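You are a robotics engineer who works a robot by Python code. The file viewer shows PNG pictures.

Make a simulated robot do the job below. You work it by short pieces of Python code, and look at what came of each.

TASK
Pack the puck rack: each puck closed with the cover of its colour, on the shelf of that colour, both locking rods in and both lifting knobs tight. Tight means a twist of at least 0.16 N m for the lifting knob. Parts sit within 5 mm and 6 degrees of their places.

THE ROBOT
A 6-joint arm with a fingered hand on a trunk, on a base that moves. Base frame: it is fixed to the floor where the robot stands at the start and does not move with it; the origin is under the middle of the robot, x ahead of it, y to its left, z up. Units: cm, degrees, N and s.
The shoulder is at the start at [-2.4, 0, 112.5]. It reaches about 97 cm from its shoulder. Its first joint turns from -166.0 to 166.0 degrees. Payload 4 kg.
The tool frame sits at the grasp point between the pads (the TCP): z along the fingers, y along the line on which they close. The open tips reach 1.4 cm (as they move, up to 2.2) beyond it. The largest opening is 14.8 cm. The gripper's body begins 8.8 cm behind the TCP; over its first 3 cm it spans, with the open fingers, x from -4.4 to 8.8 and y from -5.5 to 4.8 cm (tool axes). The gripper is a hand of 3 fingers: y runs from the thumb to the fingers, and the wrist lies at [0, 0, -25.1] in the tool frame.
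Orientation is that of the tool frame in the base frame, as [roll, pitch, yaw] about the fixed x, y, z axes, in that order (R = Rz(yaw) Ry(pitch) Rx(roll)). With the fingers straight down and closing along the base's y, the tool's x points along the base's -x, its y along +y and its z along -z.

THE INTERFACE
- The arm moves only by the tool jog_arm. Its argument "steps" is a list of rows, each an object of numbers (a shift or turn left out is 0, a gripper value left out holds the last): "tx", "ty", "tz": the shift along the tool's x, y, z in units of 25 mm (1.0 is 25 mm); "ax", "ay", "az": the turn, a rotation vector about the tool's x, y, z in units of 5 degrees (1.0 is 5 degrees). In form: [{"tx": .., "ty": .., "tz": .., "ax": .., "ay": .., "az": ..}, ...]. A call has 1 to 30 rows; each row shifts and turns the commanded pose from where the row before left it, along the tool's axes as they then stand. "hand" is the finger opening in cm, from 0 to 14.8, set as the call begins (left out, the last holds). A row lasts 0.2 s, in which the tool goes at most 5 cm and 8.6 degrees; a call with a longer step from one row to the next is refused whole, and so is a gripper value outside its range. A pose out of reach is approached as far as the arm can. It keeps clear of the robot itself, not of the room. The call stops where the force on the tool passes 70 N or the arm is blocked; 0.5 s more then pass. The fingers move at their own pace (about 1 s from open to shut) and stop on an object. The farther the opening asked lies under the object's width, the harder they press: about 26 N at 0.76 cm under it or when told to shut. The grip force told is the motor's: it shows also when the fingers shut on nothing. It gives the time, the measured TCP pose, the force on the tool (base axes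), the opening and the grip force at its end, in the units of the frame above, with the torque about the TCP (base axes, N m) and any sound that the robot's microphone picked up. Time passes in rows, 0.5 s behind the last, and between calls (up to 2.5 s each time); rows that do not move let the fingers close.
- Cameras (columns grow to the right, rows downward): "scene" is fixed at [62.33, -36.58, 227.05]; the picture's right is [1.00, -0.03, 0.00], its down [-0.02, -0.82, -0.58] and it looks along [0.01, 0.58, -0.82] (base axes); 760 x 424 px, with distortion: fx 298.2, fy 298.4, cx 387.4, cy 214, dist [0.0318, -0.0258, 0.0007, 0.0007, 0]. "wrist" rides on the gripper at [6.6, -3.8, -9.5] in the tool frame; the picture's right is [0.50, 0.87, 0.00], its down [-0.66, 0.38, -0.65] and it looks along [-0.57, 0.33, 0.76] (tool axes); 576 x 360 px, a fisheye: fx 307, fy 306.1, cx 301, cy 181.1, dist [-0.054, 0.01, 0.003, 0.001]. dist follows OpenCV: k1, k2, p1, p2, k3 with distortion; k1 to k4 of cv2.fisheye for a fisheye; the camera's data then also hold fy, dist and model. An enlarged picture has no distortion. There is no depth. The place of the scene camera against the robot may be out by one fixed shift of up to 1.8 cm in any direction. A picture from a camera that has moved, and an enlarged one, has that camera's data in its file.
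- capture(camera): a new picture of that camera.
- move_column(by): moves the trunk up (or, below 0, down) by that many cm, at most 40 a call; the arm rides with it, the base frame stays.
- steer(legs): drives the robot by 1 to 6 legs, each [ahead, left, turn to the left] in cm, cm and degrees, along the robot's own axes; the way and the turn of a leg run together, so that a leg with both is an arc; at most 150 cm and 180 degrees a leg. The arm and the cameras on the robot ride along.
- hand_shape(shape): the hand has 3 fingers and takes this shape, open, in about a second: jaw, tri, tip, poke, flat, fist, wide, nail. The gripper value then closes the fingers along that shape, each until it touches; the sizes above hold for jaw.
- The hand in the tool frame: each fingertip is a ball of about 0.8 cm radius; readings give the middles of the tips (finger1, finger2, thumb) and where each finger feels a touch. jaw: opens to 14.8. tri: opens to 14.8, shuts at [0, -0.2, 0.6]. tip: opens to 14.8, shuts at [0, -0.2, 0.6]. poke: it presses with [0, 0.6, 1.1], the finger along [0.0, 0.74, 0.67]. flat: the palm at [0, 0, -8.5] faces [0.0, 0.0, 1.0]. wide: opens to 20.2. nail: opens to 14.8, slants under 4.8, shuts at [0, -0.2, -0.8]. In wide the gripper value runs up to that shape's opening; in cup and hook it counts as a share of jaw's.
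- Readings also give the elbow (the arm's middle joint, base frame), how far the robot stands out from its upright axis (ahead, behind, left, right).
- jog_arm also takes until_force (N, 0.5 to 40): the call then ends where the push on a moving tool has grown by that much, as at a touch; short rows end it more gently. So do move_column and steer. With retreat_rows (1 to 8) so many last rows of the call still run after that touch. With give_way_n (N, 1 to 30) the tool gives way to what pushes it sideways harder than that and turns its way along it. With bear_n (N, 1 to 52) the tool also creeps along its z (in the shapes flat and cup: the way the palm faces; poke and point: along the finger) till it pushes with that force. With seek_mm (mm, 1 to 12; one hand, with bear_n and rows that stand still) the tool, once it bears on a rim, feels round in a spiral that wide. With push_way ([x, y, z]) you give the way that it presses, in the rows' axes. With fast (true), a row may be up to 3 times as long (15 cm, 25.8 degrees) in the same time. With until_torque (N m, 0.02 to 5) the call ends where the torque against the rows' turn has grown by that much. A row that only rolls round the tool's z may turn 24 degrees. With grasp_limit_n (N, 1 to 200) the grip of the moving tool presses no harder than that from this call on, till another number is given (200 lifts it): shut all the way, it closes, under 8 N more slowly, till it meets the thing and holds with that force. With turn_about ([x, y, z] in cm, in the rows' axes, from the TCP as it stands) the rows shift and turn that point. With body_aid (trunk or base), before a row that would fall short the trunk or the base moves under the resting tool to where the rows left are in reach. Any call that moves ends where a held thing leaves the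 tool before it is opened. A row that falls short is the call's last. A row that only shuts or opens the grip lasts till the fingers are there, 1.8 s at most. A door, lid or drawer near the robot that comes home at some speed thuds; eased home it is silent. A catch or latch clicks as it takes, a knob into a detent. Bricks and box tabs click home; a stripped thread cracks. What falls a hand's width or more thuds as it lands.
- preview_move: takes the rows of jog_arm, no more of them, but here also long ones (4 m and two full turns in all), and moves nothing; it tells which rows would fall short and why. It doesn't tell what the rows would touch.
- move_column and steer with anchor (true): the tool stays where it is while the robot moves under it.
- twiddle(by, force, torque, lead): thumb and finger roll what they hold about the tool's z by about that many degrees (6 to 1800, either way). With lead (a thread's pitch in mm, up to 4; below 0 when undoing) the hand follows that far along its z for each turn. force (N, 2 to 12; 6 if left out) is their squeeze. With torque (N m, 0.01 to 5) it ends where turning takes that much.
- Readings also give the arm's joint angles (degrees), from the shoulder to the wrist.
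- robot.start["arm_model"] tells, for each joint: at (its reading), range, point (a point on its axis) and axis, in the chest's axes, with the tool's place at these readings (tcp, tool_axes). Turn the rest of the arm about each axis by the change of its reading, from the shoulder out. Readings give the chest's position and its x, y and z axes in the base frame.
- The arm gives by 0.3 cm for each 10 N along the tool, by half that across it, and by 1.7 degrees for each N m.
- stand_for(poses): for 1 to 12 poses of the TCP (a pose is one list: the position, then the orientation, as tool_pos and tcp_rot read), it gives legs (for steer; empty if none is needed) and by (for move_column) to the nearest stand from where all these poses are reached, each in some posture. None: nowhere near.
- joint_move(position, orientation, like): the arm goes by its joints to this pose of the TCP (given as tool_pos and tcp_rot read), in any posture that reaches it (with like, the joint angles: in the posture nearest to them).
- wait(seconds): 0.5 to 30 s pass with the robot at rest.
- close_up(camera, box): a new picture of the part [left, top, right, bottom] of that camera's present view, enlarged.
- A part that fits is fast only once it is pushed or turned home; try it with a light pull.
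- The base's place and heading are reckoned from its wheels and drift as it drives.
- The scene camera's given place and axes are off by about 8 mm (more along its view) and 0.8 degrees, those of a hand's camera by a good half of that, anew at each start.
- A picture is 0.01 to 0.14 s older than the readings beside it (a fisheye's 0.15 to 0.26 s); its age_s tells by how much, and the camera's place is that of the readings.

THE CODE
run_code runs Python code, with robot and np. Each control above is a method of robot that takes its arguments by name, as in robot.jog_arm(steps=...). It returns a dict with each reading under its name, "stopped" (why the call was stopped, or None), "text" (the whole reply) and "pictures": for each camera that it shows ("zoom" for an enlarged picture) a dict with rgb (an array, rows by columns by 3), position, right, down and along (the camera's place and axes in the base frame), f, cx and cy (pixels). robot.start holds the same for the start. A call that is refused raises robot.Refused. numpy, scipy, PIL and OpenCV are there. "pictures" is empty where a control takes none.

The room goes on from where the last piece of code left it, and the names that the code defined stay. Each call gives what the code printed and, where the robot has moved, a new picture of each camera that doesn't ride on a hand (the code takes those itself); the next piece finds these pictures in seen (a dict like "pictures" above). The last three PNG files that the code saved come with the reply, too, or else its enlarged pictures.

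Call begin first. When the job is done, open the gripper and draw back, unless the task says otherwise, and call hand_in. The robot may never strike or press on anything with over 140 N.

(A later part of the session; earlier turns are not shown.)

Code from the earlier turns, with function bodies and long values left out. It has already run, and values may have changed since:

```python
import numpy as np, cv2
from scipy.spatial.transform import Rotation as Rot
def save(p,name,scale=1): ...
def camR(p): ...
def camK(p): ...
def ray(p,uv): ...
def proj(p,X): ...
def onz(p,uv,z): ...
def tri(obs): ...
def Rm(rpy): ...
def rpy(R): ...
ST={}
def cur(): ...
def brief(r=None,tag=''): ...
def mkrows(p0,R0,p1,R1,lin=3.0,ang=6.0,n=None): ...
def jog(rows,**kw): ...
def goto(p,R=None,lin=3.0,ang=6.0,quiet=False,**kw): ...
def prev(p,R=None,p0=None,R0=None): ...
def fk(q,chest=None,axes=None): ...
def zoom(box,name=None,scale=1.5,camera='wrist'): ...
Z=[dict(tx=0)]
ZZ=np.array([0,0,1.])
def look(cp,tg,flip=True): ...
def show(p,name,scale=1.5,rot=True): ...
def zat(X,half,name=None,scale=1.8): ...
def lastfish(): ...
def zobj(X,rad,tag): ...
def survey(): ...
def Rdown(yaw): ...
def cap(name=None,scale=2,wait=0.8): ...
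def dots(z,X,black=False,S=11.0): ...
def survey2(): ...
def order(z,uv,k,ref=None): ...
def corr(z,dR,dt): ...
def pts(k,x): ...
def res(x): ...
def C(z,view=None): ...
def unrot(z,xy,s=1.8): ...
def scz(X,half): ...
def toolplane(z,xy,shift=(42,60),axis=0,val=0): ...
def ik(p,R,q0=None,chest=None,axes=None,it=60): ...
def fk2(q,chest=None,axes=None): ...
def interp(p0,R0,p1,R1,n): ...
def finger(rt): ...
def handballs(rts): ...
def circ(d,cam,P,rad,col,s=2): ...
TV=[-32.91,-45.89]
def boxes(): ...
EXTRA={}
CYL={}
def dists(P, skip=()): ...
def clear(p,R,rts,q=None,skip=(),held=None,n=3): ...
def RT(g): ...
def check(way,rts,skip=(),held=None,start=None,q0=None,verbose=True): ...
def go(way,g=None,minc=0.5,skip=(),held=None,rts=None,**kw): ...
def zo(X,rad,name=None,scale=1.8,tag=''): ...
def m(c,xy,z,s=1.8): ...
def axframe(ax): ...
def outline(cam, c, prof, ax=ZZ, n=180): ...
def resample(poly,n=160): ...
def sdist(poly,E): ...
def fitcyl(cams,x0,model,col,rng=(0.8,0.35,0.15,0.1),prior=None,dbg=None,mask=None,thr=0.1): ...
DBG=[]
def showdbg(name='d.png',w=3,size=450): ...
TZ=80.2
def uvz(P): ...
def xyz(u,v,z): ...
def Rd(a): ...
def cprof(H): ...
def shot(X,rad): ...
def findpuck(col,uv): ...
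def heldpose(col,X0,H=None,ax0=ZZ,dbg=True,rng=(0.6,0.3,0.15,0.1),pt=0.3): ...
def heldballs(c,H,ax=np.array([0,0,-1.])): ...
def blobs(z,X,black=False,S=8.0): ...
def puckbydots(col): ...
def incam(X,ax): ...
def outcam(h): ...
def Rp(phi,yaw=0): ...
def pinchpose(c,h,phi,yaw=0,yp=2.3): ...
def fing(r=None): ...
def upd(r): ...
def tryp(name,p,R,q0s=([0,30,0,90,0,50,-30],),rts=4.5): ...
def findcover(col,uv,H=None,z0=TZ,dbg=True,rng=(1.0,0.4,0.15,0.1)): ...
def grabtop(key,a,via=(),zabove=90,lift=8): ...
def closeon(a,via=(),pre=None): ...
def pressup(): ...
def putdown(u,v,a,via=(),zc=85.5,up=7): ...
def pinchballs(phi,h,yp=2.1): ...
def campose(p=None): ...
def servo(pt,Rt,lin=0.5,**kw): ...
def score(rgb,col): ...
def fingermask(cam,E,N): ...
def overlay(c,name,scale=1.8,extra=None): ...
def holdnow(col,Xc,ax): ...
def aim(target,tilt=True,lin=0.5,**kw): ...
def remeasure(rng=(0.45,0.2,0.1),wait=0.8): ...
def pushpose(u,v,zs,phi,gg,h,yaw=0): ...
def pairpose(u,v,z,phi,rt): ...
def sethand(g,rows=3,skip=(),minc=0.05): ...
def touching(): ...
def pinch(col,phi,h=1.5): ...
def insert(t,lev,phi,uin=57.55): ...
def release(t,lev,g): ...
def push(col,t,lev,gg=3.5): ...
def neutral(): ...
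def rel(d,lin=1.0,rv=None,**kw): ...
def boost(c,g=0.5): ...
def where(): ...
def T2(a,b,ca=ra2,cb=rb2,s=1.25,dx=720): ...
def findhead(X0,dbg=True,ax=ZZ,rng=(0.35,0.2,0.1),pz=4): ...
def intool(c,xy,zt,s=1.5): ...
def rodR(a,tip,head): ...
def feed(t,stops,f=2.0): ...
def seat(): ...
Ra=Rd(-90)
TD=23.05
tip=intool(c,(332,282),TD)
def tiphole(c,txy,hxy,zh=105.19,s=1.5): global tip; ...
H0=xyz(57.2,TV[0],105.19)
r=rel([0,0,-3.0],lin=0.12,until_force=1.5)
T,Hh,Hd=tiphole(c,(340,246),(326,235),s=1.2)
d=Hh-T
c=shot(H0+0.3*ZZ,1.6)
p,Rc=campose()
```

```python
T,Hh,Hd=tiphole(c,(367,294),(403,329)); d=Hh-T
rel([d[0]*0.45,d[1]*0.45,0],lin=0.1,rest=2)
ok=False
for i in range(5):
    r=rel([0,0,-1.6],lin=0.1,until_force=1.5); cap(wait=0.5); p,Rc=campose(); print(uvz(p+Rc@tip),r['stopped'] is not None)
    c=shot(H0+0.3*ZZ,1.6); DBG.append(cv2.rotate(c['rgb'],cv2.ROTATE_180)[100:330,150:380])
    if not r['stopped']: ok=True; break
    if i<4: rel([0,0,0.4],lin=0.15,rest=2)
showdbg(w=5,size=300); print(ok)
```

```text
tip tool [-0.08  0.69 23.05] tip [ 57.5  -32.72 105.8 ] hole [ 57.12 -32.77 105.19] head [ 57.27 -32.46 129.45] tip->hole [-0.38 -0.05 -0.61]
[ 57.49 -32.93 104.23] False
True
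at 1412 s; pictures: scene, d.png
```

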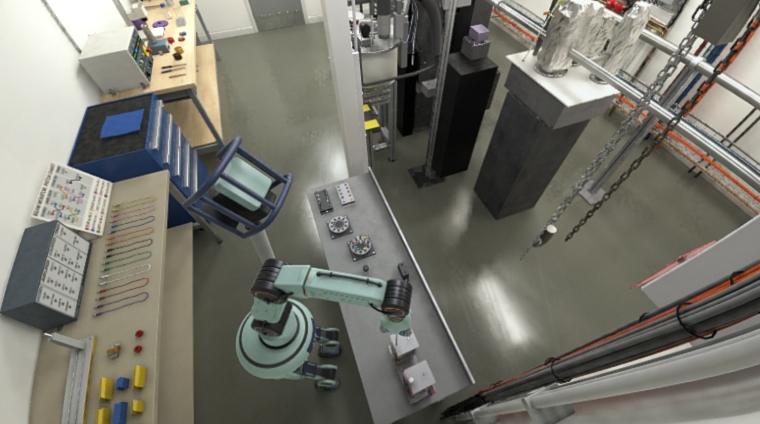

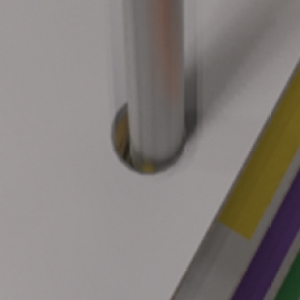

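```python
tip=np.array([-0.1,0.42,TD])
if feed(0,[102.0,98.0,93.0,88.0,84.7]):
    seat(); x,n=findhead(H0,pz=0.3); print(uvz(x),n); showdbg(size=576)
    CYL['rodL']=(57.2,TV[0],0.8,105.19,107.4); CYL['rodLs']=(57.2,TV[0],0.3,83.5,105.2)
```

```text
head [ 57.06 -32.7  125.66] tip z 102.01 [0.06, -0.22, -0.81] [0.0, -0.02, -0.02] False
head [ 57.16 -33.15 121.51] tip z 97.86 [-0.02, -0.05, -0.82] [0.06, 0.01, 0.02] False
head [ 57.2  -33.13 116.51] tip z 92.86 [0.06, 0.26, -0.73] [0.04, -0.01, 0.0] False
head [ 57.25 -33.15 111.64] tip z 87.99 [-0.36, 0.21, -0.63] [-0.01, 0.01, -0.03] False
head [ 57.26 -32.96 108.34] tip z 84.69 [0.03, 0.0, -0.69] [0.02, -0.01, 0.02] False
head top [ 57.26 -33.03 107.28] True [0.23, 0.32, 0.27]
gap 1.29 grip 13.5 [[1.12, 0.68, 0.45], [-1.44, 0.84, 0.45], [0.0, -1.01, 0.49]] [[0.57, 0.64, 0.45], [-0.95, 0.65, 0.41], [-0.1, -0.51, 0.47]] [0.8, 0.4, 0.7] [0.23, 0.32, 0.27]
pressed [ 57.17 -33.03 107.29] [-0.19, 0.19, 5.14]
gap 3.94 grip 0.1 [[2.42, 1.43, 0.63], [-2.37, 1.41, 0.62], [-0.02, -2.78, 0.57]] [[2.4, 1.28, 1.54], None, None] [-1.0, 0.4, 2.0] [-0.13, -0.27, 1.34]
Traceback (most recent call last):
  File "code108", line 4, in <module>
    seat(); x,n=findhead(H0,pz=0.3); print(uvz(x),n); showdbg(size=576)
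    ~~~~^^
  File "code101", line 6, in seat
    rel([0,0,0.15],lin=0.1); jog(Z*5,hand=4.0); fing(); assert not touching()
                                                               ^^^^^^^^^^^^^^
AssertionError
at 1455 s; pictures: scene
```

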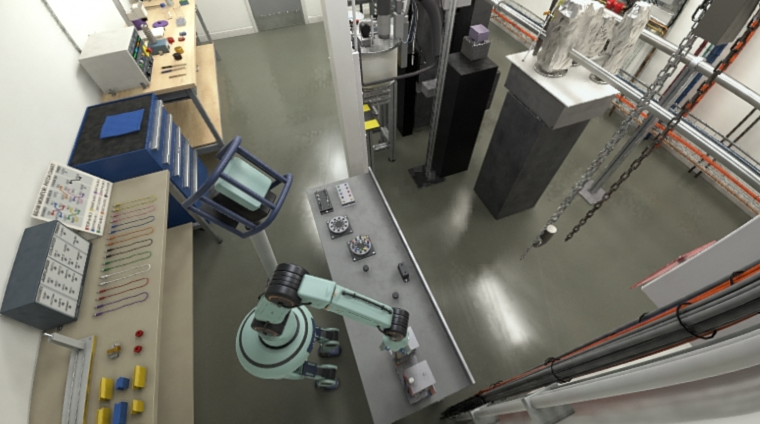

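```python
rel([0,0,4.5],lin=0.8); cap(); fing(); x,n=findhead(H0,pz=0.3); print(uvz(x),n)
CYL['rodL']=(57.2,TV[0],0.8,105.19,107.4); CYL['rodLs']=(57.2,TV[0],0.3,83.5,105.2)
c=shot(xyz(62.25,TV[0],105.8),1.5); show(c,'c.png',1.2)
go([(xyz(57,-30,114),Ra),(xyz(58,-10,110),Ra)],g=9)
KB=xyz(68.4,-7.7,81.7)
go([look(xyz(50,-4,94),KB)]); cap(); ka=shot(KB,2.6); show(ka,'a.png',1.5)
go([(xyz(68.4,-7.7,88),Ra)],g=5.5); cap(); kb=shot(KB,2.6); show(kb,'b.png',1.5); DBG.clear()
```

```text
gap 3.94 grip 0.2 [[2.42, 1.43, 0.63], [-2.37, 1.41, 0.62], [-0.02, -2.78, 0.57]] None [-0.8, 0.3, -0.4] [0.09, 0.06, 0.05]
[ 57.09 -33.03 105.23] 163
at 1467 s; pictures: scene, c.png, a.png, b.png
```

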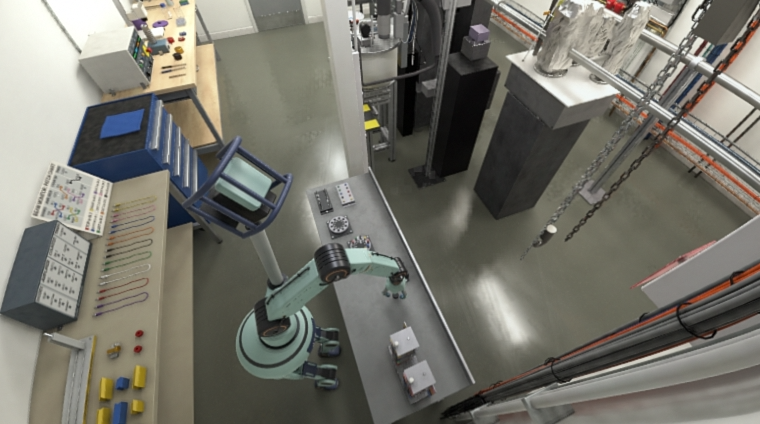

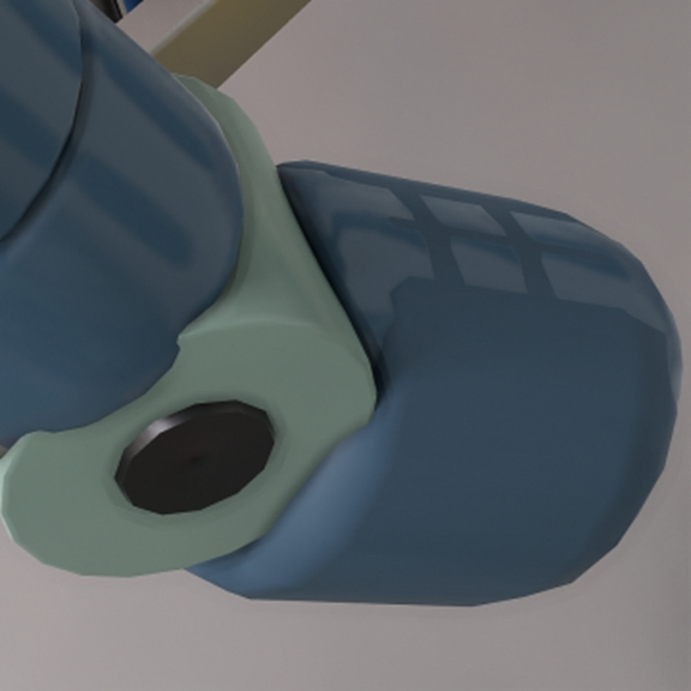

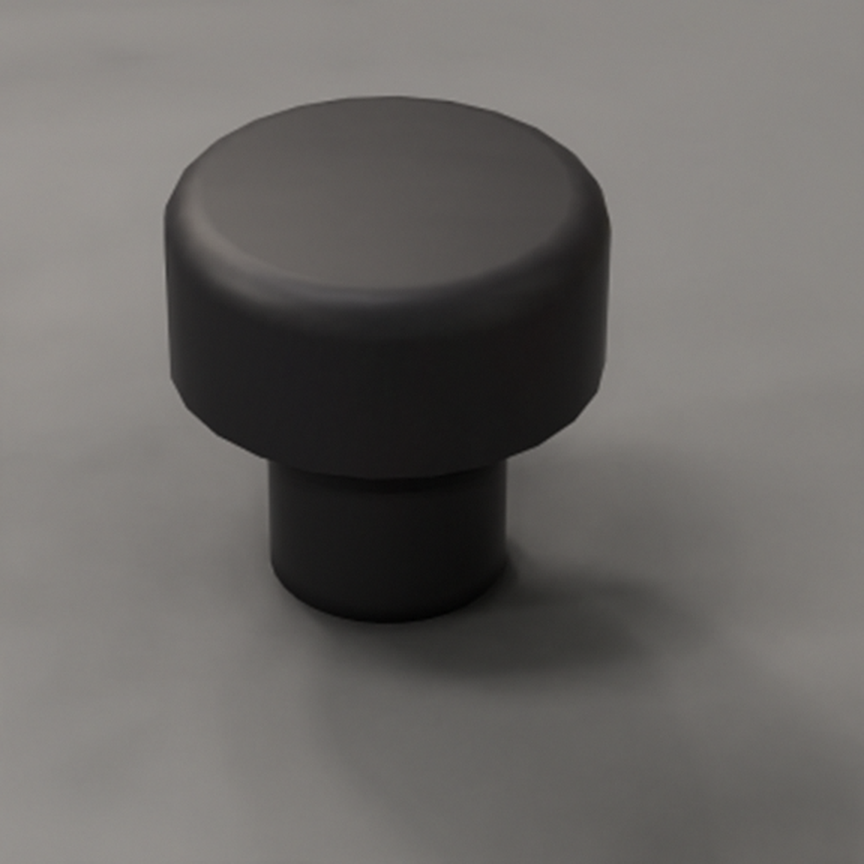

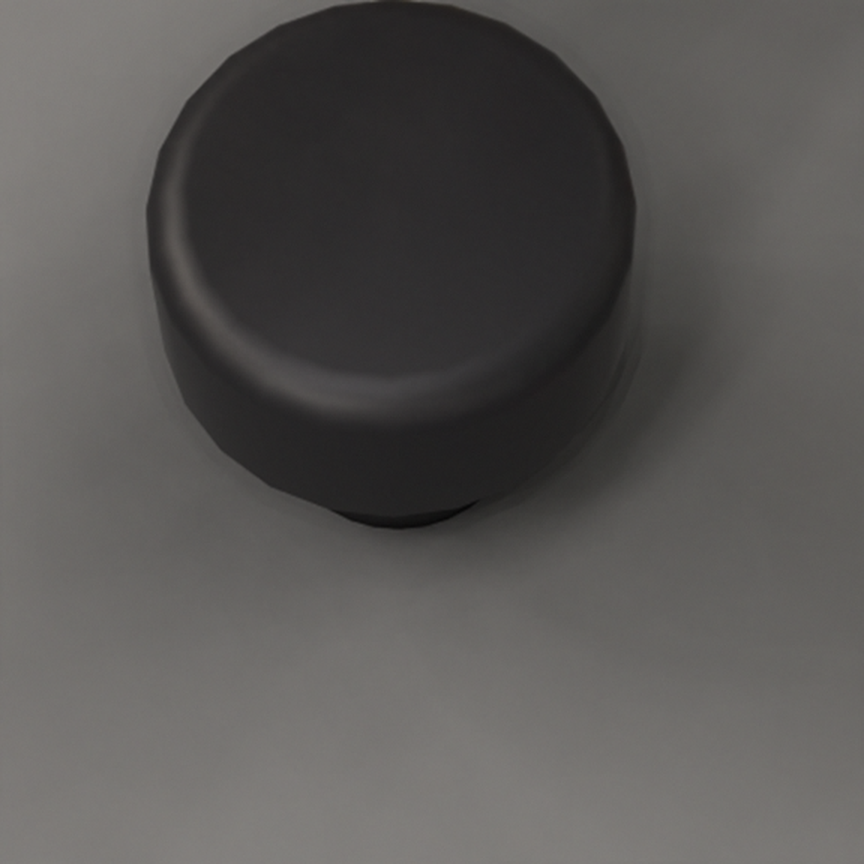

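```python
kb=shot(KB+0.7*ZZ,3.0)
x,n=fitcyl([ka,kb],np.r_[KB[:2],1.5,81.8,83.2],lambda x:(np.r_[x[:2],0],[(x[2],x[3]),(x[2],x[4]-0.2),(x[2]-0.06,x[4]-0.06),(x[2]-0.2,x[4])],ZZ),'dark',rng=(0.4,0.2,0.1),dbg=True,thr=0.06); print(uvz(np.r_[x[:2],0]),x[2:],n)
P=np.r_[x[:2],80.2]; d=(P-ka['position'])@ka['along']; print('neck dia',(507-270)/1.5*d/ka['f'])
for zz in (80.1,80.2,80.3): print(zz,np.linalg.norm(onz(ka,unrot(ka,[(388,623)],1.5),zz)[0][:2]-x[:2]))
showdbg(size=576)
```

```text
[68.35 -7.56  0.  ] [ 1.58 81.83 83.33] 190
neck dia 1.8115562755612327
80.1 0.8263513226814335
80.2 0.9557685004432571
80.3 1.0851865817438409
at 1467 s; pictures: d.png
```

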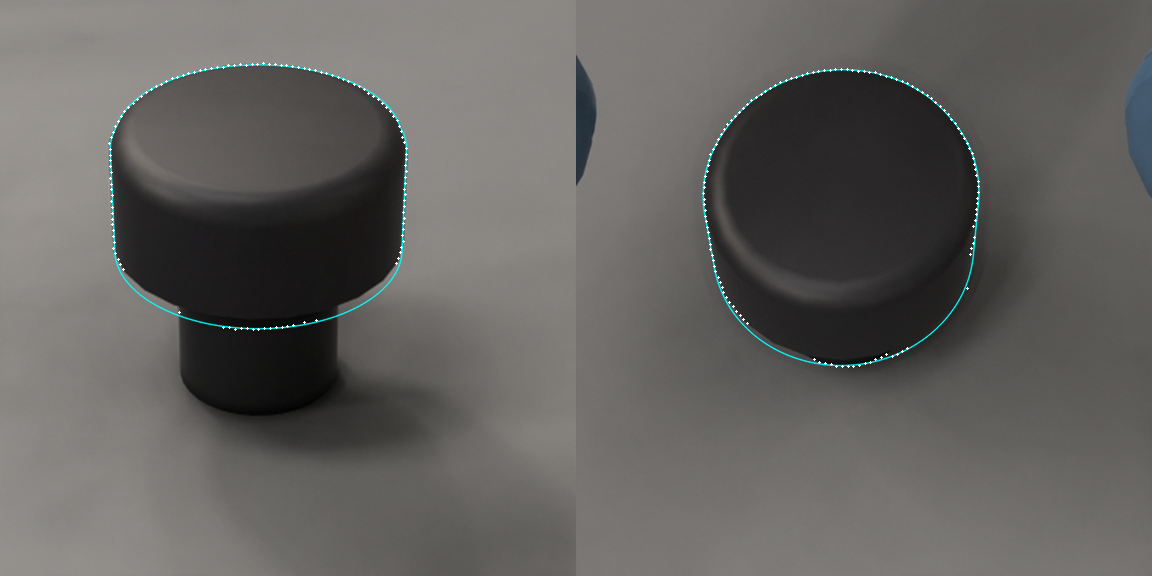

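```python
kprof=[(1.6,1.8),(1.6,2.95),(1.54,3.09),(1.4,3.15)]
def knobfit(X0,ax=ZZ,pz=4,rng=(0.35,0.2,0.1),dbg=True):
    c=shot(X0+2.2*ax,2.9); x,n=fitcyl([c],X0,lambda x:(x,[(0.9,0)]+kprof,ax),'dark',rng=rng,prior=[0,0,pz],dbg=dbg,mask=fingermask,thr=0.06); return x,n
Rk=Rd(-30)
def grabknob(key):
    u,v=CYL[key][:2]; go([(xyz(u,v,87.5),Rk)],g=5.5); cap(); x,n=knobfit(xyz(u,v,TZ)); print(uvz(x),n); assert n>60
    r=servo(np.r_[x[:2],83.2],Rk,lin=0.4,until_force=3); assert not r['stopped']
    jog(Z*5,hand=0,grasp_limit_n=12); cap(); fing(); p,Rc=campose(); print(uvz(p)); zt=uvz((p+cur()[0])/2)[2]-TZ; del CYL[key]
    assert 2.4<ST['finger_gap']<3.4 and None not in ST['touch']
    rel([0,0,7],lin=0.8); cap(wait=1.2); p,Rc=campose(); x,n=knobfit(p+Rc@np.array([0,0,zt])); print('in hand',Rc.T@(x-p),n,zt); fing()
    return Rc.T@(x-p)
CYL['knobB']=(68.35,-7.56,1.6,80.2,83.35); CYL['knobA']=(59.65,12.1,1.6,80.2,83.35)
try: KT=grabknob('knobB')
finally: showdbg(size=576)
```

```text
[68.28 -7.59 80.09] 157
gap 2.68 grip 12.0 [[1.75, 1.02, 0.48], [-1.84, 1.15, 0.49], [-0.02, -1.81, 0.53]] [[1.24, 0.89, 0.7], [-1.42, 0.82, 0.55], [0.02, -1.35, 0.59]] [-0.8, -0.1, 0.0] [0.03, 0.16, 0.27]
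[68.44 -7.47 83.19]
in hand [-0.04  0.15  3.01] 90 3.0039166352305813
gap 2.67 grip 12.0 [[1.81, 1.06, 0.48], [-1.84, 1.15, 0.49], [-0.02, -1.81, 0.53]] [[1.33, 0.98, 0.63], [-1.42, 0.77, 0.63], [0.04, -1.46, 0.53]] [-0.2, -1.0, -0.2] [0.0, 0.06, -0.33]
at 1480 s; pictures: scene, d.png
```

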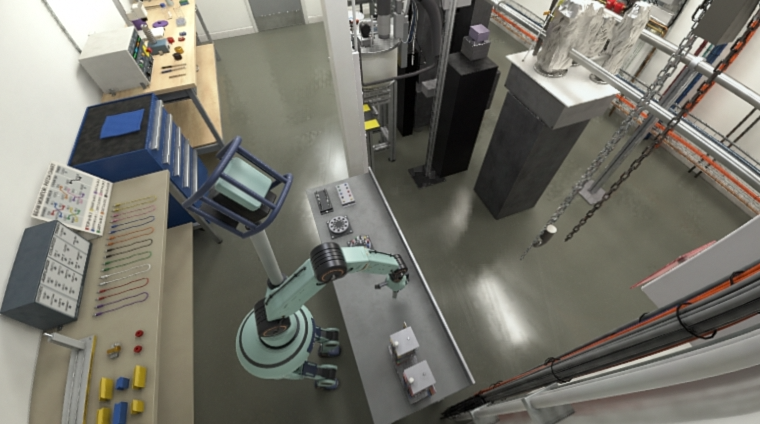

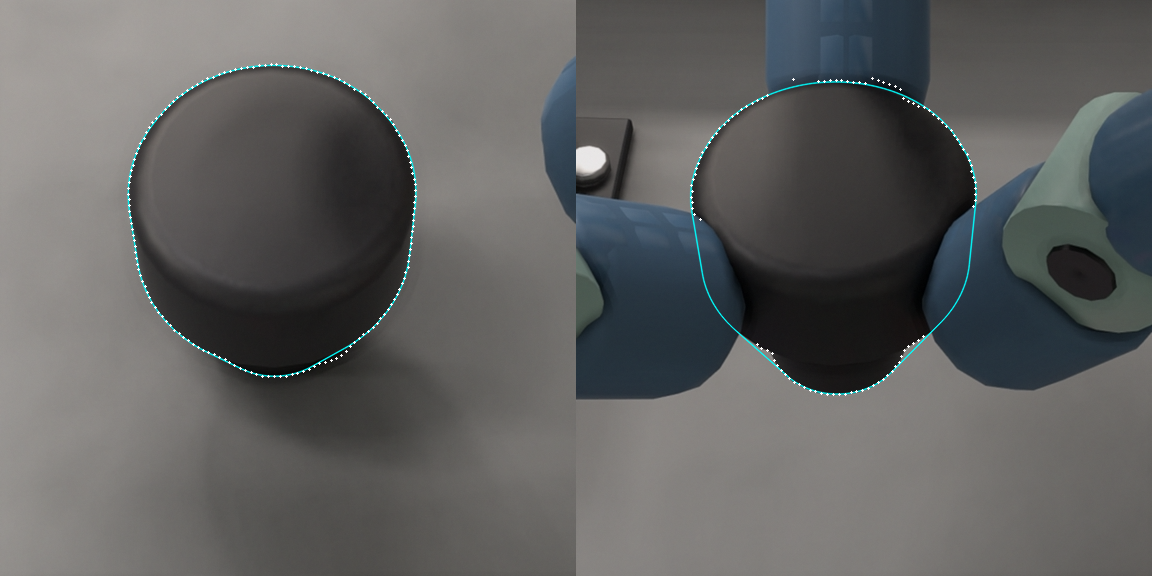

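```python
KBALL=np.array([[0,0,0.6,1.7],[0,0,2.1,1.0]])
def overstud(t):
    S=xyz(62.25,TV[t],106.38); g=uvz(cur()[0])
    go([(xyz(min(g[0],64),g[1],100),Rk),(xyz(62,-12,114),Rk),(xyz(62.25,TV[t],114.5),Rk),(S+2.2*ZZ-Rk@KT,Rk)],held=KBALL,rts=2.2,lin=2)
    cap(wait=1.2); c=shot(S+0.3*ZZ,1.9); show(c,'a.png',1.5); p,Rc=campose(); x,n=knobfit(p+Rc@KT); print(uvz(x),n,Rc.T@(x-p),ST['joint angles']); return c,x
c,xk=overstud(1); showdbg(size=576)
```

```text
[ 62.31 -46.01 108.46] 90 [-0.04  0.17  3.01] [20.7, 29.1, 0.0, 66.4, 2.7, 77.6, -102.8]
at 1490 s; pictures: scene, a.png, d.png
```

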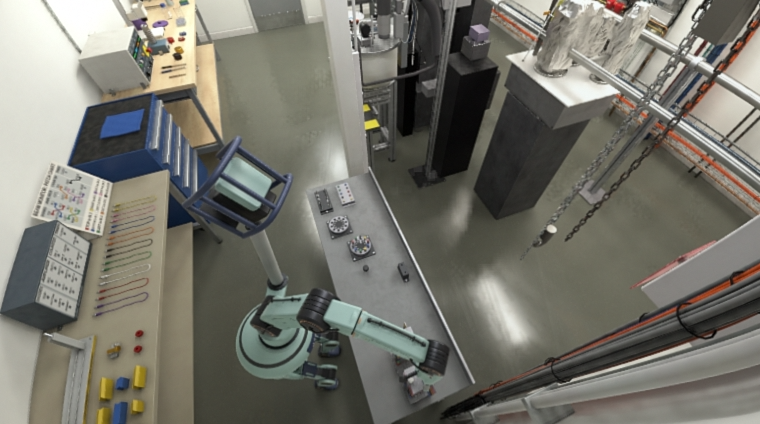

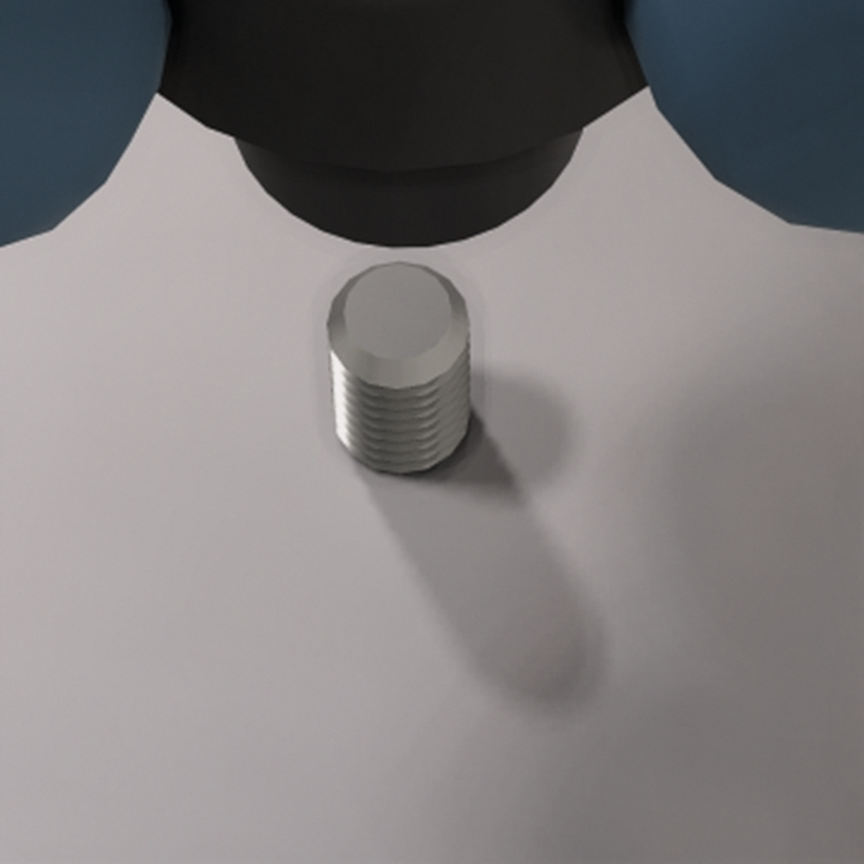

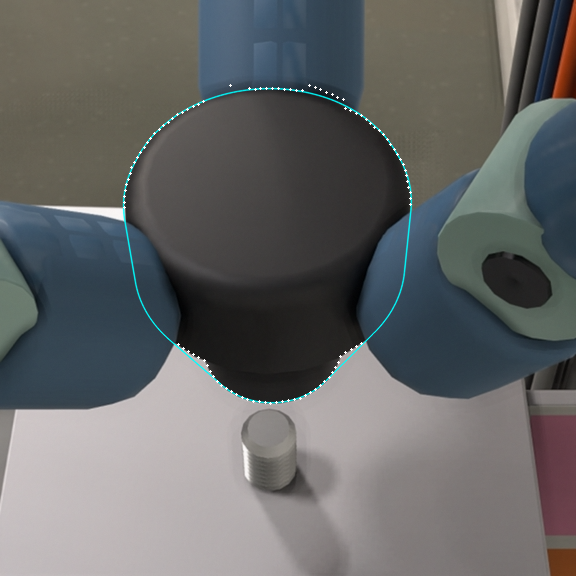

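```python
Sg=onz(c,unrot(c,[(398,310)],1.5),106.39)[0]; Sb=onz(c,unrot(c,[(402,413)],1.5),105.19)[0]; d=Sg-xk; print(uvz(Sg),uvz(Sb),d, (470-328)/1.5*((Sg-c['position'])@c['along'])/c['f'])
rel([d[0],d[1],d[2]+0.6],lin=0.4,rest=2)
r=rel([0,0,-2.0],lin=0.08,until_force=2); print(r['text']); cap(); p,Rc=campose(); print(uvz(p+Rc@KT),uvz(cur()[0]+cur()[1]@KT),ST['mean force'],ST['torque'])
c=shot(xyz(62.25,TV[1],106.5),2.6); show(c,'a.png',1.5)
```

```text
[ 62.23 -45.92 106.39] [ 62.24 -45.92 105.19] [-0.11  0.05 -2.07] 0.7799330859918469
t: 1494.8
tool_pos: [74.67, -20.09, 109.11]
tcp_rot: [-179.9, -0.2, 171.5]
wrist_force: [0.6, 0.2, -0.1]
torque: [0.0, -0.01, -0.02]
finger_gap: 2.66
grip_force: 11.8
shape: jaw
fingertips: [[1.84, 1.05, 0.52], [-1.86, 0.97, 0.54], [-0.02, -1.81, 0.53]]
touch: [[1.28, 0.85, 0.61], [-1.4, 0.76, 0.57], [0.01, -1.41, 0.57]]
joint angles: [20.6, 29.6, 0.0, 69.7, 2.7, 73.8, -102.9]
elbow: [43.2, -7.62, 140.27]
joints allow a turn about the tool's z of: [270.0, -70.0]
trunk travel left (down, up): [-27.5, 4.2]
robot x, y, heading: [21.29, 0.27, -0.5]
stands out: [60.0, 27.8, 34.6, 26.3]
chest position: [15.67, 0.05, 112.87]
chest axes: [[0.9912, -0.0037, -0.1323], [0.0037, 1.0, 0.0], [0.1323, -0.0004, 0.9912]]
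stopped in row 15: the force on the tool changed by as much as was asked; the commanded pose now lies on the row's line, as far along as the tool got
[ 62.17 -45.84 106.04] [ 62.18 -46.   106.12] [0.6, 0.76, -0.41] [-0.01, -0.01, 0.0]
at 1496 s; pictures: scene, a.png
```

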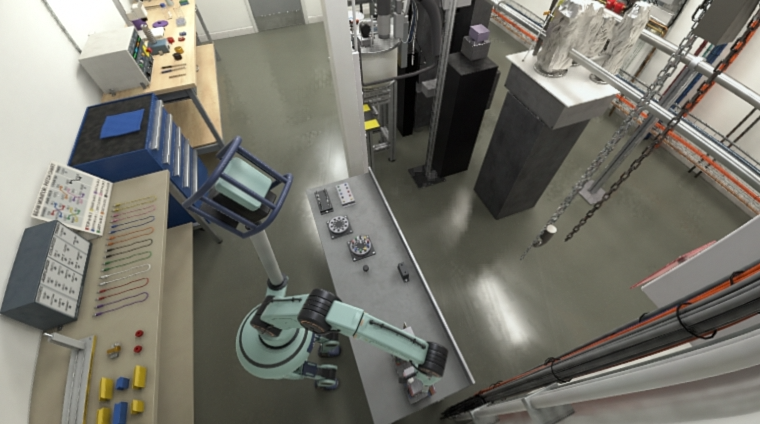

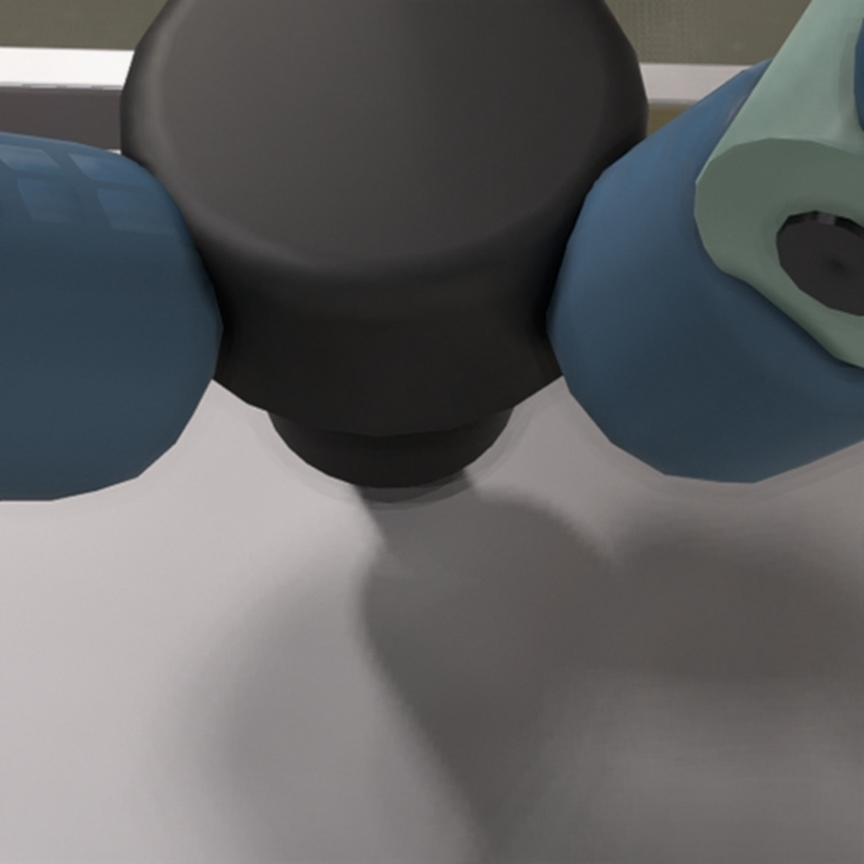

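```python
import inspect
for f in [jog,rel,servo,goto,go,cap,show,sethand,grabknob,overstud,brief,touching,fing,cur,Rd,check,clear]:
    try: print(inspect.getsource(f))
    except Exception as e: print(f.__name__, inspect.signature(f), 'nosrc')
print(ST['text'] if 'text' in ST else ST)
print(KT)
c=cap('wrist',0.5)
show(c,'a.png',1.5)
```

```text
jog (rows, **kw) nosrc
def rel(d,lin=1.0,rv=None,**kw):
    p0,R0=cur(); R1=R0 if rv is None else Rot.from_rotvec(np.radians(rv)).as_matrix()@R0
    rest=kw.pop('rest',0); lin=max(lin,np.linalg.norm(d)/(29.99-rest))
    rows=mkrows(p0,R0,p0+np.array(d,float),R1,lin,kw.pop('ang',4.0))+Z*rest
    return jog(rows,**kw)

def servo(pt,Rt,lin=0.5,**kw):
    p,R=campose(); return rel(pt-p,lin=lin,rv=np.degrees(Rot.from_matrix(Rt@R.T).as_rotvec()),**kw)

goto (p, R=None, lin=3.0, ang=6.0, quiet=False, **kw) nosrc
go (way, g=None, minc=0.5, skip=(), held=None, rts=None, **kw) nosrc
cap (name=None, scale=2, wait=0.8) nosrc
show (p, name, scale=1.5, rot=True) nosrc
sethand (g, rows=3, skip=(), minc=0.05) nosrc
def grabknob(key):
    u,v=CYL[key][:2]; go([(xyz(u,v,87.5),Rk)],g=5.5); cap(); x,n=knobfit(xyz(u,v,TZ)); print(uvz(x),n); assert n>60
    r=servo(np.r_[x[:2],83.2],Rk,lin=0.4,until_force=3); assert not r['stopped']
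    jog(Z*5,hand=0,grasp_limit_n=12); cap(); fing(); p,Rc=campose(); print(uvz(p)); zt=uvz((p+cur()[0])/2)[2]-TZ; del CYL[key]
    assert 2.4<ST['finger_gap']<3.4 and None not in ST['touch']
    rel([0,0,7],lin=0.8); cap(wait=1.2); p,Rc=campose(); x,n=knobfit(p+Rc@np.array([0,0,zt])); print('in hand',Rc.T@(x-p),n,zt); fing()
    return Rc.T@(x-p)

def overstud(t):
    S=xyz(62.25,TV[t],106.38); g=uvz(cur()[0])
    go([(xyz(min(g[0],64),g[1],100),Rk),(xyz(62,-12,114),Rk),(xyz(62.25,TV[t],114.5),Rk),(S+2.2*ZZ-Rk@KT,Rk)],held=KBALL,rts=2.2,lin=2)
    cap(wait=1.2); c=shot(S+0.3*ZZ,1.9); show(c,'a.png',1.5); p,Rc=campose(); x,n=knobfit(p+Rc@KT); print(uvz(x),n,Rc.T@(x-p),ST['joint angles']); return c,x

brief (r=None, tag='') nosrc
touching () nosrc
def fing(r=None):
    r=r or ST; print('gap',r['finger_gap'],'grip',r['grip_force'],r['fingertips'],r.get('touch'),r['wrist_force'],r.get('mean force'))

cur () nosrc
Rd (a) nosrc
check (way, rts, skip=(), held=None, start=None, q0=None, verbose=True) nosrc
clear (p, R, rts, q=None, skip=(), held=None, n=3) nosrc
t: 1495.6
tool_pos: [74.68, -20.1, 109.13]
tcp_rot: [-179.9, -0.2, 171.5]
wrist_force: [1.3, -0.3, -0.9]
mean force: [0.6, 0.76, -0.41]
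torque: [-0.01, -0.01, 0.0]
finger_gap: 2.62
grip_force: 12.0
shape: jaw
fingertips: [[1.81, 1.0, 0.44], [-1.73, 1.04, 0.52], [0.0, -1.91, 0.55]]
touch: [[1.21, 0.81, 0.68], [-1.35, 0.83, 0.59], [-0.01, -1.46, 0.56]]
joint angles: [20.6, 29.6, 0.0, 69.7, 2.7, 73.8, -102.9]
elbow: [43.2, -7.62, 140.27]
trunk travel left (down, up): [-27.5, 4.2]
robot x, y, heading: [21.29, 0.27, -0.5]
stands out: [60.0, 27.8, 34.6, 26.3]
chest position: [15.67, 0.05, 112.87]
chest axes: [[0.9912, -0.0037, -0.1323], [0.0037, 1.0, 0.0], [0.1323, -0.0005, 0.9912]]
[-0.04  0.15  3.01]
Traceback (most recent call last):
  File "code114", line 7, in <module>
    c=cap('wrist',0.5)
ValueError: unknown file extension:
at 1496 s; pictures: scene
```

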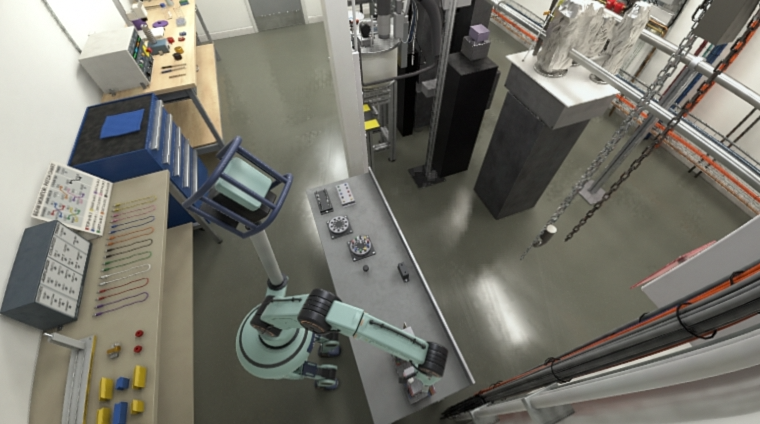

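```python
c=cap(); show(c,'a.png',1.5)
S=xyz(62.25,TV[1],106.38)
c2=shot(S+0.3*ZZ,3); show(c2,'b.png',1.5)
print(uvz(cur()[0]), cur()[1]@KT+cur()[0], uvz(cur()[1]@KT+cur()[0]))
print(CYL, EXTRA)
```

```text
[ 62.09 -46.11 109.13] [ 74.73 -19.96 106.12] [ 62.18 -46.   106.12]
{'knobA': (59.65, 12.1, 1.6, 80.2, 83.35), 'dome': (61.3, 25.6, 6.2, 80, 90), 'drum2': (54.3, 43.5, 5.6, 80, 85.5), 'shelf_blue': (61.35, -45.89, 3.35, 85.19, 89.25), 'shelf_green': (61.4, -32.91, 3.35, 90.19, 94.24), 'shelf_red': (61.4, -32.91, 3.35, 85.19, 89.24), 'shelf_orange': (61.4, -45.89, 3.35, 95.19, 99.24), 'shelf_pink': (61.4, -45.89, 3.35, 100.19, 104.24), 'shelf_yellow': (61.4, -32.91, 3.35, 100.19, 104.24), 'shelf_purple': (61.4, -32.91, 3.35, 95.19, 99.24), 'shelf_black': (61.4, -45.89, 3.35, 90.19, 94.24), 'rodR': (57.2, -45.89, 0.8, 105.19, 107.4), 'rodRs': (57.2, -45.89, 0.3, 83.5, 105.2), 'rodL': (57.2, -32.91, 0.8, 105.19, 107.4), 'rodLs': (57.2, -32.91, 0.3, 83.5, 105.2)} {'holder': (75.5, 78.7, -1.3, 6.6, 80, 86.2), 'carousel': (55, 67.7, 19, 32.2, 80, 80.6), 'carousel2': (48, 60.7, 37, 50, 80, 80.7)}
at 1497 s; pictures: scene, a.png, b.png
```

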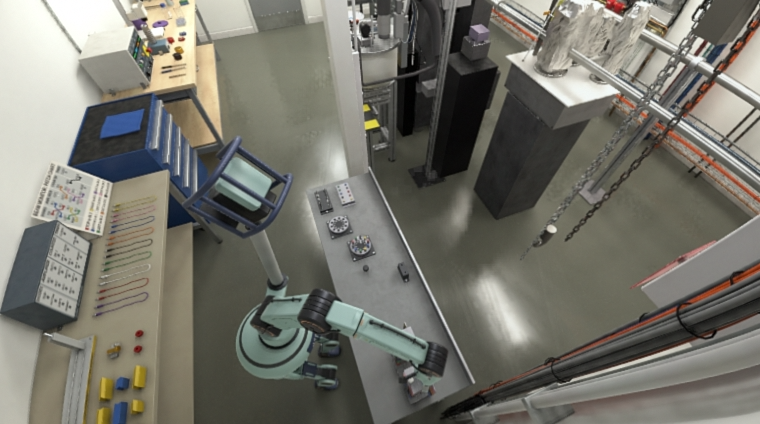

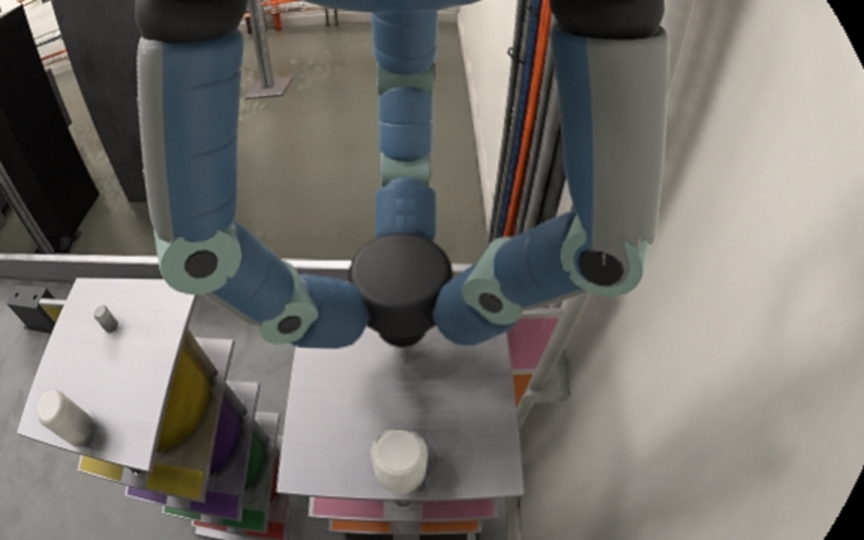

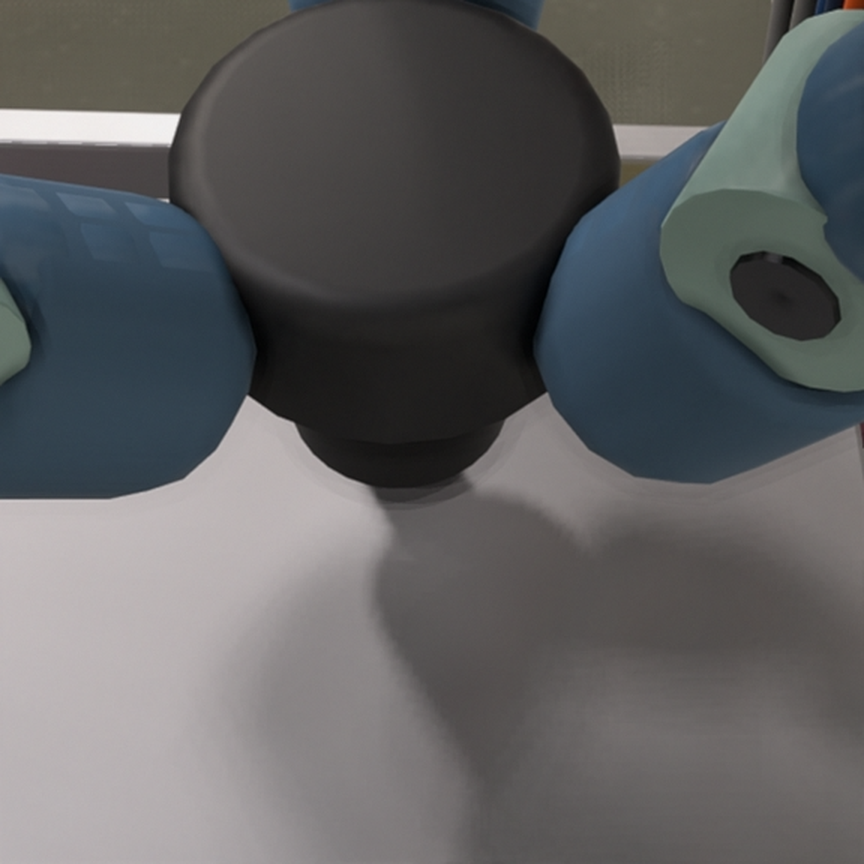

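```python
S0=xyz(62.22,TV[1],105.19)
for zt in (3.0,3.3):
  for g in (2.6,4.5):
    out=[]
    for a in range(-30,-391,-30):
        R=Rd(a); p=S0-R@np.array([-0.04,0.15,zt])
        out.append(clear(p,R,RT(g)))
    print(zt,g,out)
pv=robot.preview_move(steps=[{'az':4.0}]*12); print(pv['text'])
```

```text
3.0 2.6 [[(1.04, 'stud1', 'f0_l2'), (1.5, 'shelf1_4', 'f0_l2'), (1.72, 'spine1', 'f1_l2')], [(0.95, 'stud1', 'f1_l2'), (1.34, 'rodR', 'f2_l2'), (1.5, 'shelf1_4', 'f0_l2')], [(0.71, 'rodR', 'f2_l2'), (0.98, 'stud1', 'f1_l2'), (1.5, 'shelf1_4', 'f0_l2')], [(1.0, 'stud1', 'f0_l2'), (1.4, 'rodR', 'f2_l2'), (1.5, 'shelf1_4', 'f0_l2')], [(0.98, 'stud1', 'f1_l2'), (1.5, 'shelf1_4', 'f0_l2'), (1.71, 'spine1', 'f0_l2')], [(1.01, 'stud1', 'f1_l2'), (1.41, 'rodR', 'f1_l2'), (1.5, 'shelf1_4', 'f0_l2')], [(0.92, 'rodR', 'f1_l2'), (1.01, 'stud1', 'f0_l2'), (1.5, 'shelf1_4', 'f0_l2')], [(0.99, 'stud1', 'f1_l2'), (1.5, 'shelf1_4', 'f0_l2'), (1.58, 'rodR', 'f1_l2')], [(1.0, 'stud1', 'f1_l2'), (1.5, 'shelf1_4', 'f0_l2'), (1.69, 'spine1', 'f2_l2')], [(1.05, 'stud1', 'f0_l2'), (1.5, 'shelf1_4', 'f0_l2'), (1.57, 'rodR', 'f0_l2')], [(0.87, 'rodR', 'f0_l2'), (0.96, 'stud1', 'f1_l2'), (1.5, 'shelf1_4', 'f0_l2')], [(0.97, 'stud1', 'f1_l2'), (1.35, 'rodR', 'f0_l2'), (1.5, 'shelf1_4', 'f0_l2')], [(1.04, 'stud1', 'f0_l2'), (1.5, 'shelf1_4', 'f0_l2'), (1.72, 'spine1', 'f1_l2')]]
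3.0 4.5 [[(1.5, 'shelf1_4', 'f0_l2'), (1.69, 'spine1', 'f1_l2'), (1.85, 'stud1', 'f0_l2')], [(1.0, 'rodR', 'f2_l2'), (1.5, 'shelf1_4', 'f0_l2'), (1.71, 'spine1', 'f1_l2')], [(0.07, 'rodR', 'f2_l2'), (1.5, 'shelf1_4', 'f0_l2'), (1.75, 'post1_1', 'f0_l2')], [(1.07, 'rodR', 'f2_l2'), (1.5, 'shelf1_4', 'f0_l2'), (1.72, 'spine1', 'f0_l2')], [(1.5, 'shelf1_4', 'f1_l2'), (1.7, 'spine1', 'f0_l2'), (1.79, 'stud1', 'f1_l2')], [(1.04, 'rodR', 'f1_l2'), (1.5, 'shelf1_4', 'f0_l2'), (1.69, 'spine1', 'f0_l2')], [(0.28, 'rodR', 'f1_l2'), (1.5, 'shelf1_4', 'f0_l2'), (1.79, 'post1_1', 'f2_l2')], [(1.23, 'rodR', 'f1_l2'), (1.5, 'shelf1_4', 'f0_l2'), (1.71, 'post1_-1', 'f0_l2')], [(1.5, 'shelf1_4', 'f0_l2'), (1.72, 'spine1', 'f2_l2'), (1.8, 'stud1', 'f1_l2')], [(1.24, 'rodR', 'f0_l2'), (1.5, 'shelf1_4', 'f0_l2'), (1.72, 'post1_1', 'f1_l2')], [(0.23, 'rodR', 'f0_l2'), (1.5, 'shelf1_4', 'f0_l2'), (1.76, 'stud1', 'f1_l2')], [(0.97, 'rodR', 'f0_l2'), (1.5, 'shelf1_4', 'f0_l2'), (1.69, 'spine1', 'f1_l2')], [(1.5, 'shelf1_4', 'f0_l2'), (1.69, 'spine1', 'f1_l2'), (1.85, 'stud1', 'f0_l2')]]
3.3 2.6 [[(1.23, 'stud1', 'f0_l2'), (1.8, 'shelf1_4', 'f0_l2'), (2.02, 'spine1', 'f1_l2')], [(1.16, 'stud1', 'f1_l2'), (1.48, 'rodR', 'f2_l2'), (1.8, 'shelf1_4', 'f0_l2')], [(0.91, 'rodR', 'f2_l2'), (1.18, 'stud1', 'f1_l2'), (1.8, 'shelf1_4', 'f0_l2')], [(1.21, 'stud1', 'f0_l2'), (1.54, 'rodR', 'f2_l2'), (1.8, 'shelf1_4', 'f0_l2')], [(1.19, 'stud1', 'f1_l2'), (1.8, 'shelf1_4', 'f0_l2'), (2.01, 'spine1', 'f0_l2')], [(1.21, 'stud1', 'f1_l2'), (1.55, 'rodR', 'f1_l2'), (1.8, 'shelf1_4', 'f0_l2')], [(1.1, 'rodR', 'f1_l2'), (1.21, 'stud1', 'f0_l2'), (1.8, 'shelf1_4', 'f0_l2')], [(1.19, 'stud1', 'f1_l2'), (1.71, 'rodR', 'f1_l2'), (1.8, 'shelf1_4', 'f0_l2')], [(1.2, 'stud1', 'f1_l2'), (1.8, 'shelf1_4', 'f0_l2'), (1.99,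 'spine1', 'f2_l2')], [(1.24, 'stud1', 'f0_l2'), (1.71, 'rodR', 'f0_l2'), (1.8, 'shelf1_4', 'f0_l2')], [(1.05, 'rodR', 'f0_l2'), (1.17, 'stud1', 'f1_l2'), (1.8, 'shelf1_4', 'f0_l2')], [(1.17, 'stud1', 'f1_l2'), (1.49, 'rodR', 'f0_l2'), (1.8, 'shelf1_4', 'f0_l2')], [(1.23, 'stud1', 'f0_l2'), (1.8, 'shelf1_4', 'f0_l2'), (2.02, 'spine1', 'f1_l2')]]
3.3 4.5 [[(1.8, 'shelf1_4', 'f0_l2'), (1.99, 'spine1', 'f1_l2'), (1.99, 'stud1', 'f0_l2')], [(1.08, 'rodR', 'f2_l2'), (1.8, 'shelf1_4', 'f0_l2'), (1.9, 'stud1', 'f1_l2')], [(0.23, 'rodR', 'f2_l2'), (1.8, 'shelf1_4', 'f0_l2'), (1.92, 'stud1', 'f1_l2')], [(1.16, 'rodR', 'f2_l2'), (1.8, 'shelf1_4', 'f0_l2'), (1.96, 'stud1', 'f0_l2')], [(1.8, 'shelf1_4', 'f1_l2'), (1.93, 'stud1', 'f1_l2'), (2.0, 'spine1', 'f0_l2')], [(1.14, 'rodR', 'f1_l2'), (1.8, 'shelf1_4', 'f0_l2'), (1.95, 'stud1', 'f1_l2')], [(0.46, 'rodR', 'f1_l2'), (1.8, 'shelf1_4', 'f0_l2'), (1.97, 'stud1', 'f0_l2')], [(1.33, 'rodR', 'f1_l2'), (1.8, 'shelf1_4', 'f0_l2'), (1.94, 'stud1', 'f1_l2')], [(1.8, 'shelf1_4', 'f0_l2'), (1.94, 'stud1', 'f1_l2'), (2.02, 'spine1', 'f2_l2')], [(1.33, 'rodR', 'f0_l2'), (1.8, 'shelf1_4', 'f0_l2'), (2.0, 'stud1', 'f0_l2')], [(0.41, 'rodR', 'f0_l2'), (1.8, 'shelf1_4', 'f0_l2'), (1.91, 'stud1', 'f1_l2')], [(1.07, 'rodR', 'f0_l2'), (1.8, 'shelf1_4', 'f0_l2'), (1.91, 'stud1', 'f1_l2')], [(1.8, 'shelf1_4', 'f0_l2'), (1.99, 'spine1', 'f1_l2'), (1.99, 'stud1', 'f0_l2')]]
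every row is in reach
fingertips at the last pose, as now bent (base frame): [[74.4, -22.0, 108.6], [73.0, -18.7, 108.6], [76.4, -19.3, 108.5]]
at 1497 s; pictures: scene
```

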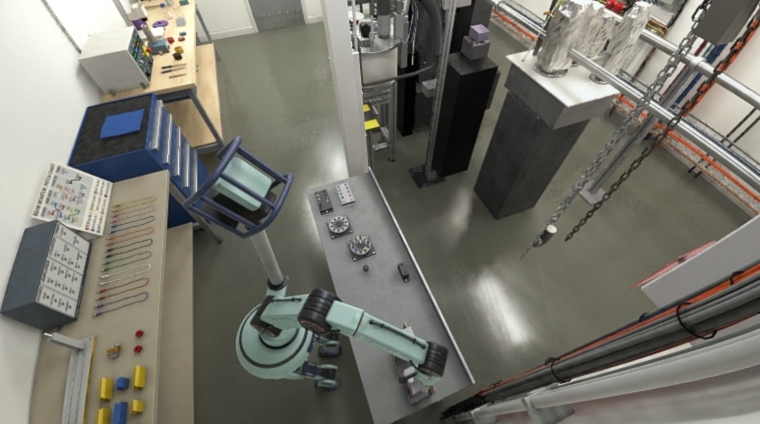

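```python
def yawr():
    R=cur()[1]; x=Rd(0).T@R; 
    return np.degrees(Rot.from_matrix(R@Rd(0).T).as_rotvec())[2]
def kst():
    p,R=cur(); print('knob',np.round(uvz(p+R@KT),2),'yaw',round(yawr(),1),'q7',ST['joint angles'][6],'F',ST['wrist_force'],ST.get('mean force'),'T',ST['torque'],'gap',ST['finger_gap'],'stop',ST.get('stopped'))
r=jog([{'az':1.0}]*24+Z*2,bear_n=3,until_torque=0.12,turn_about=[float(KT[0]),float(KT[1]),0.0]); print(r['text']); kst()
c=cap(); show(c,'a.png',1.5)
```

```text
t: 1502.7
tool_pos: [74.75, -19.78, 108.73]
tcp_rot: [180.0, -0.1, 51.2]
wrist_force: [1.3, 3.1, 3.3]
mean force: [1.3, 2.68, 2.1]
torque: [0.01, -0.02, 0.0]
finger_gap: 2.73
grip_force: 11.2
shape: jaw
fingertips: [[1.97, 1.12, 0.51], [-1.73, 1.04, 0.52], [-0.02, -1.73, 0.56]]
touch: [[1.41, 0.92, 0.58], [-1.43, 0.77, 0.64], [0.03, -1.28, 0.6]]
joint angles: [20.3, 29.3, 0.0, 71.0, 2.8, 72.5, 17.5]
elbow: [42.59, -7.51, 140.24]
joints allow a turn about the tool's z of: [150.0, -190.0]
trunk travel left (down, up): [-27.5, 4.2]
robot x, y, heading: [21.29, 0.27, -0.5]
stands out: [59.9, 27.8, 34.6, 26.0]
chest position: [15.65, 0.09, 112.87]
chest axes: [[0.9912, -0.0037, -0.1322], [0.0037, 1.0, -0.0004], [0.1322, -0.0001, 0.9912]]
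knob [ 62.32 -45.99 105.72] yaw -150.3 q7 17.5 F [1.3, 3.1, 3.3] [1.3, 2.68, 2.1] T [0.01, -0.02, 0.0] gap 2.73 stop None
at 1504 s; pictures: scene, a.png
```

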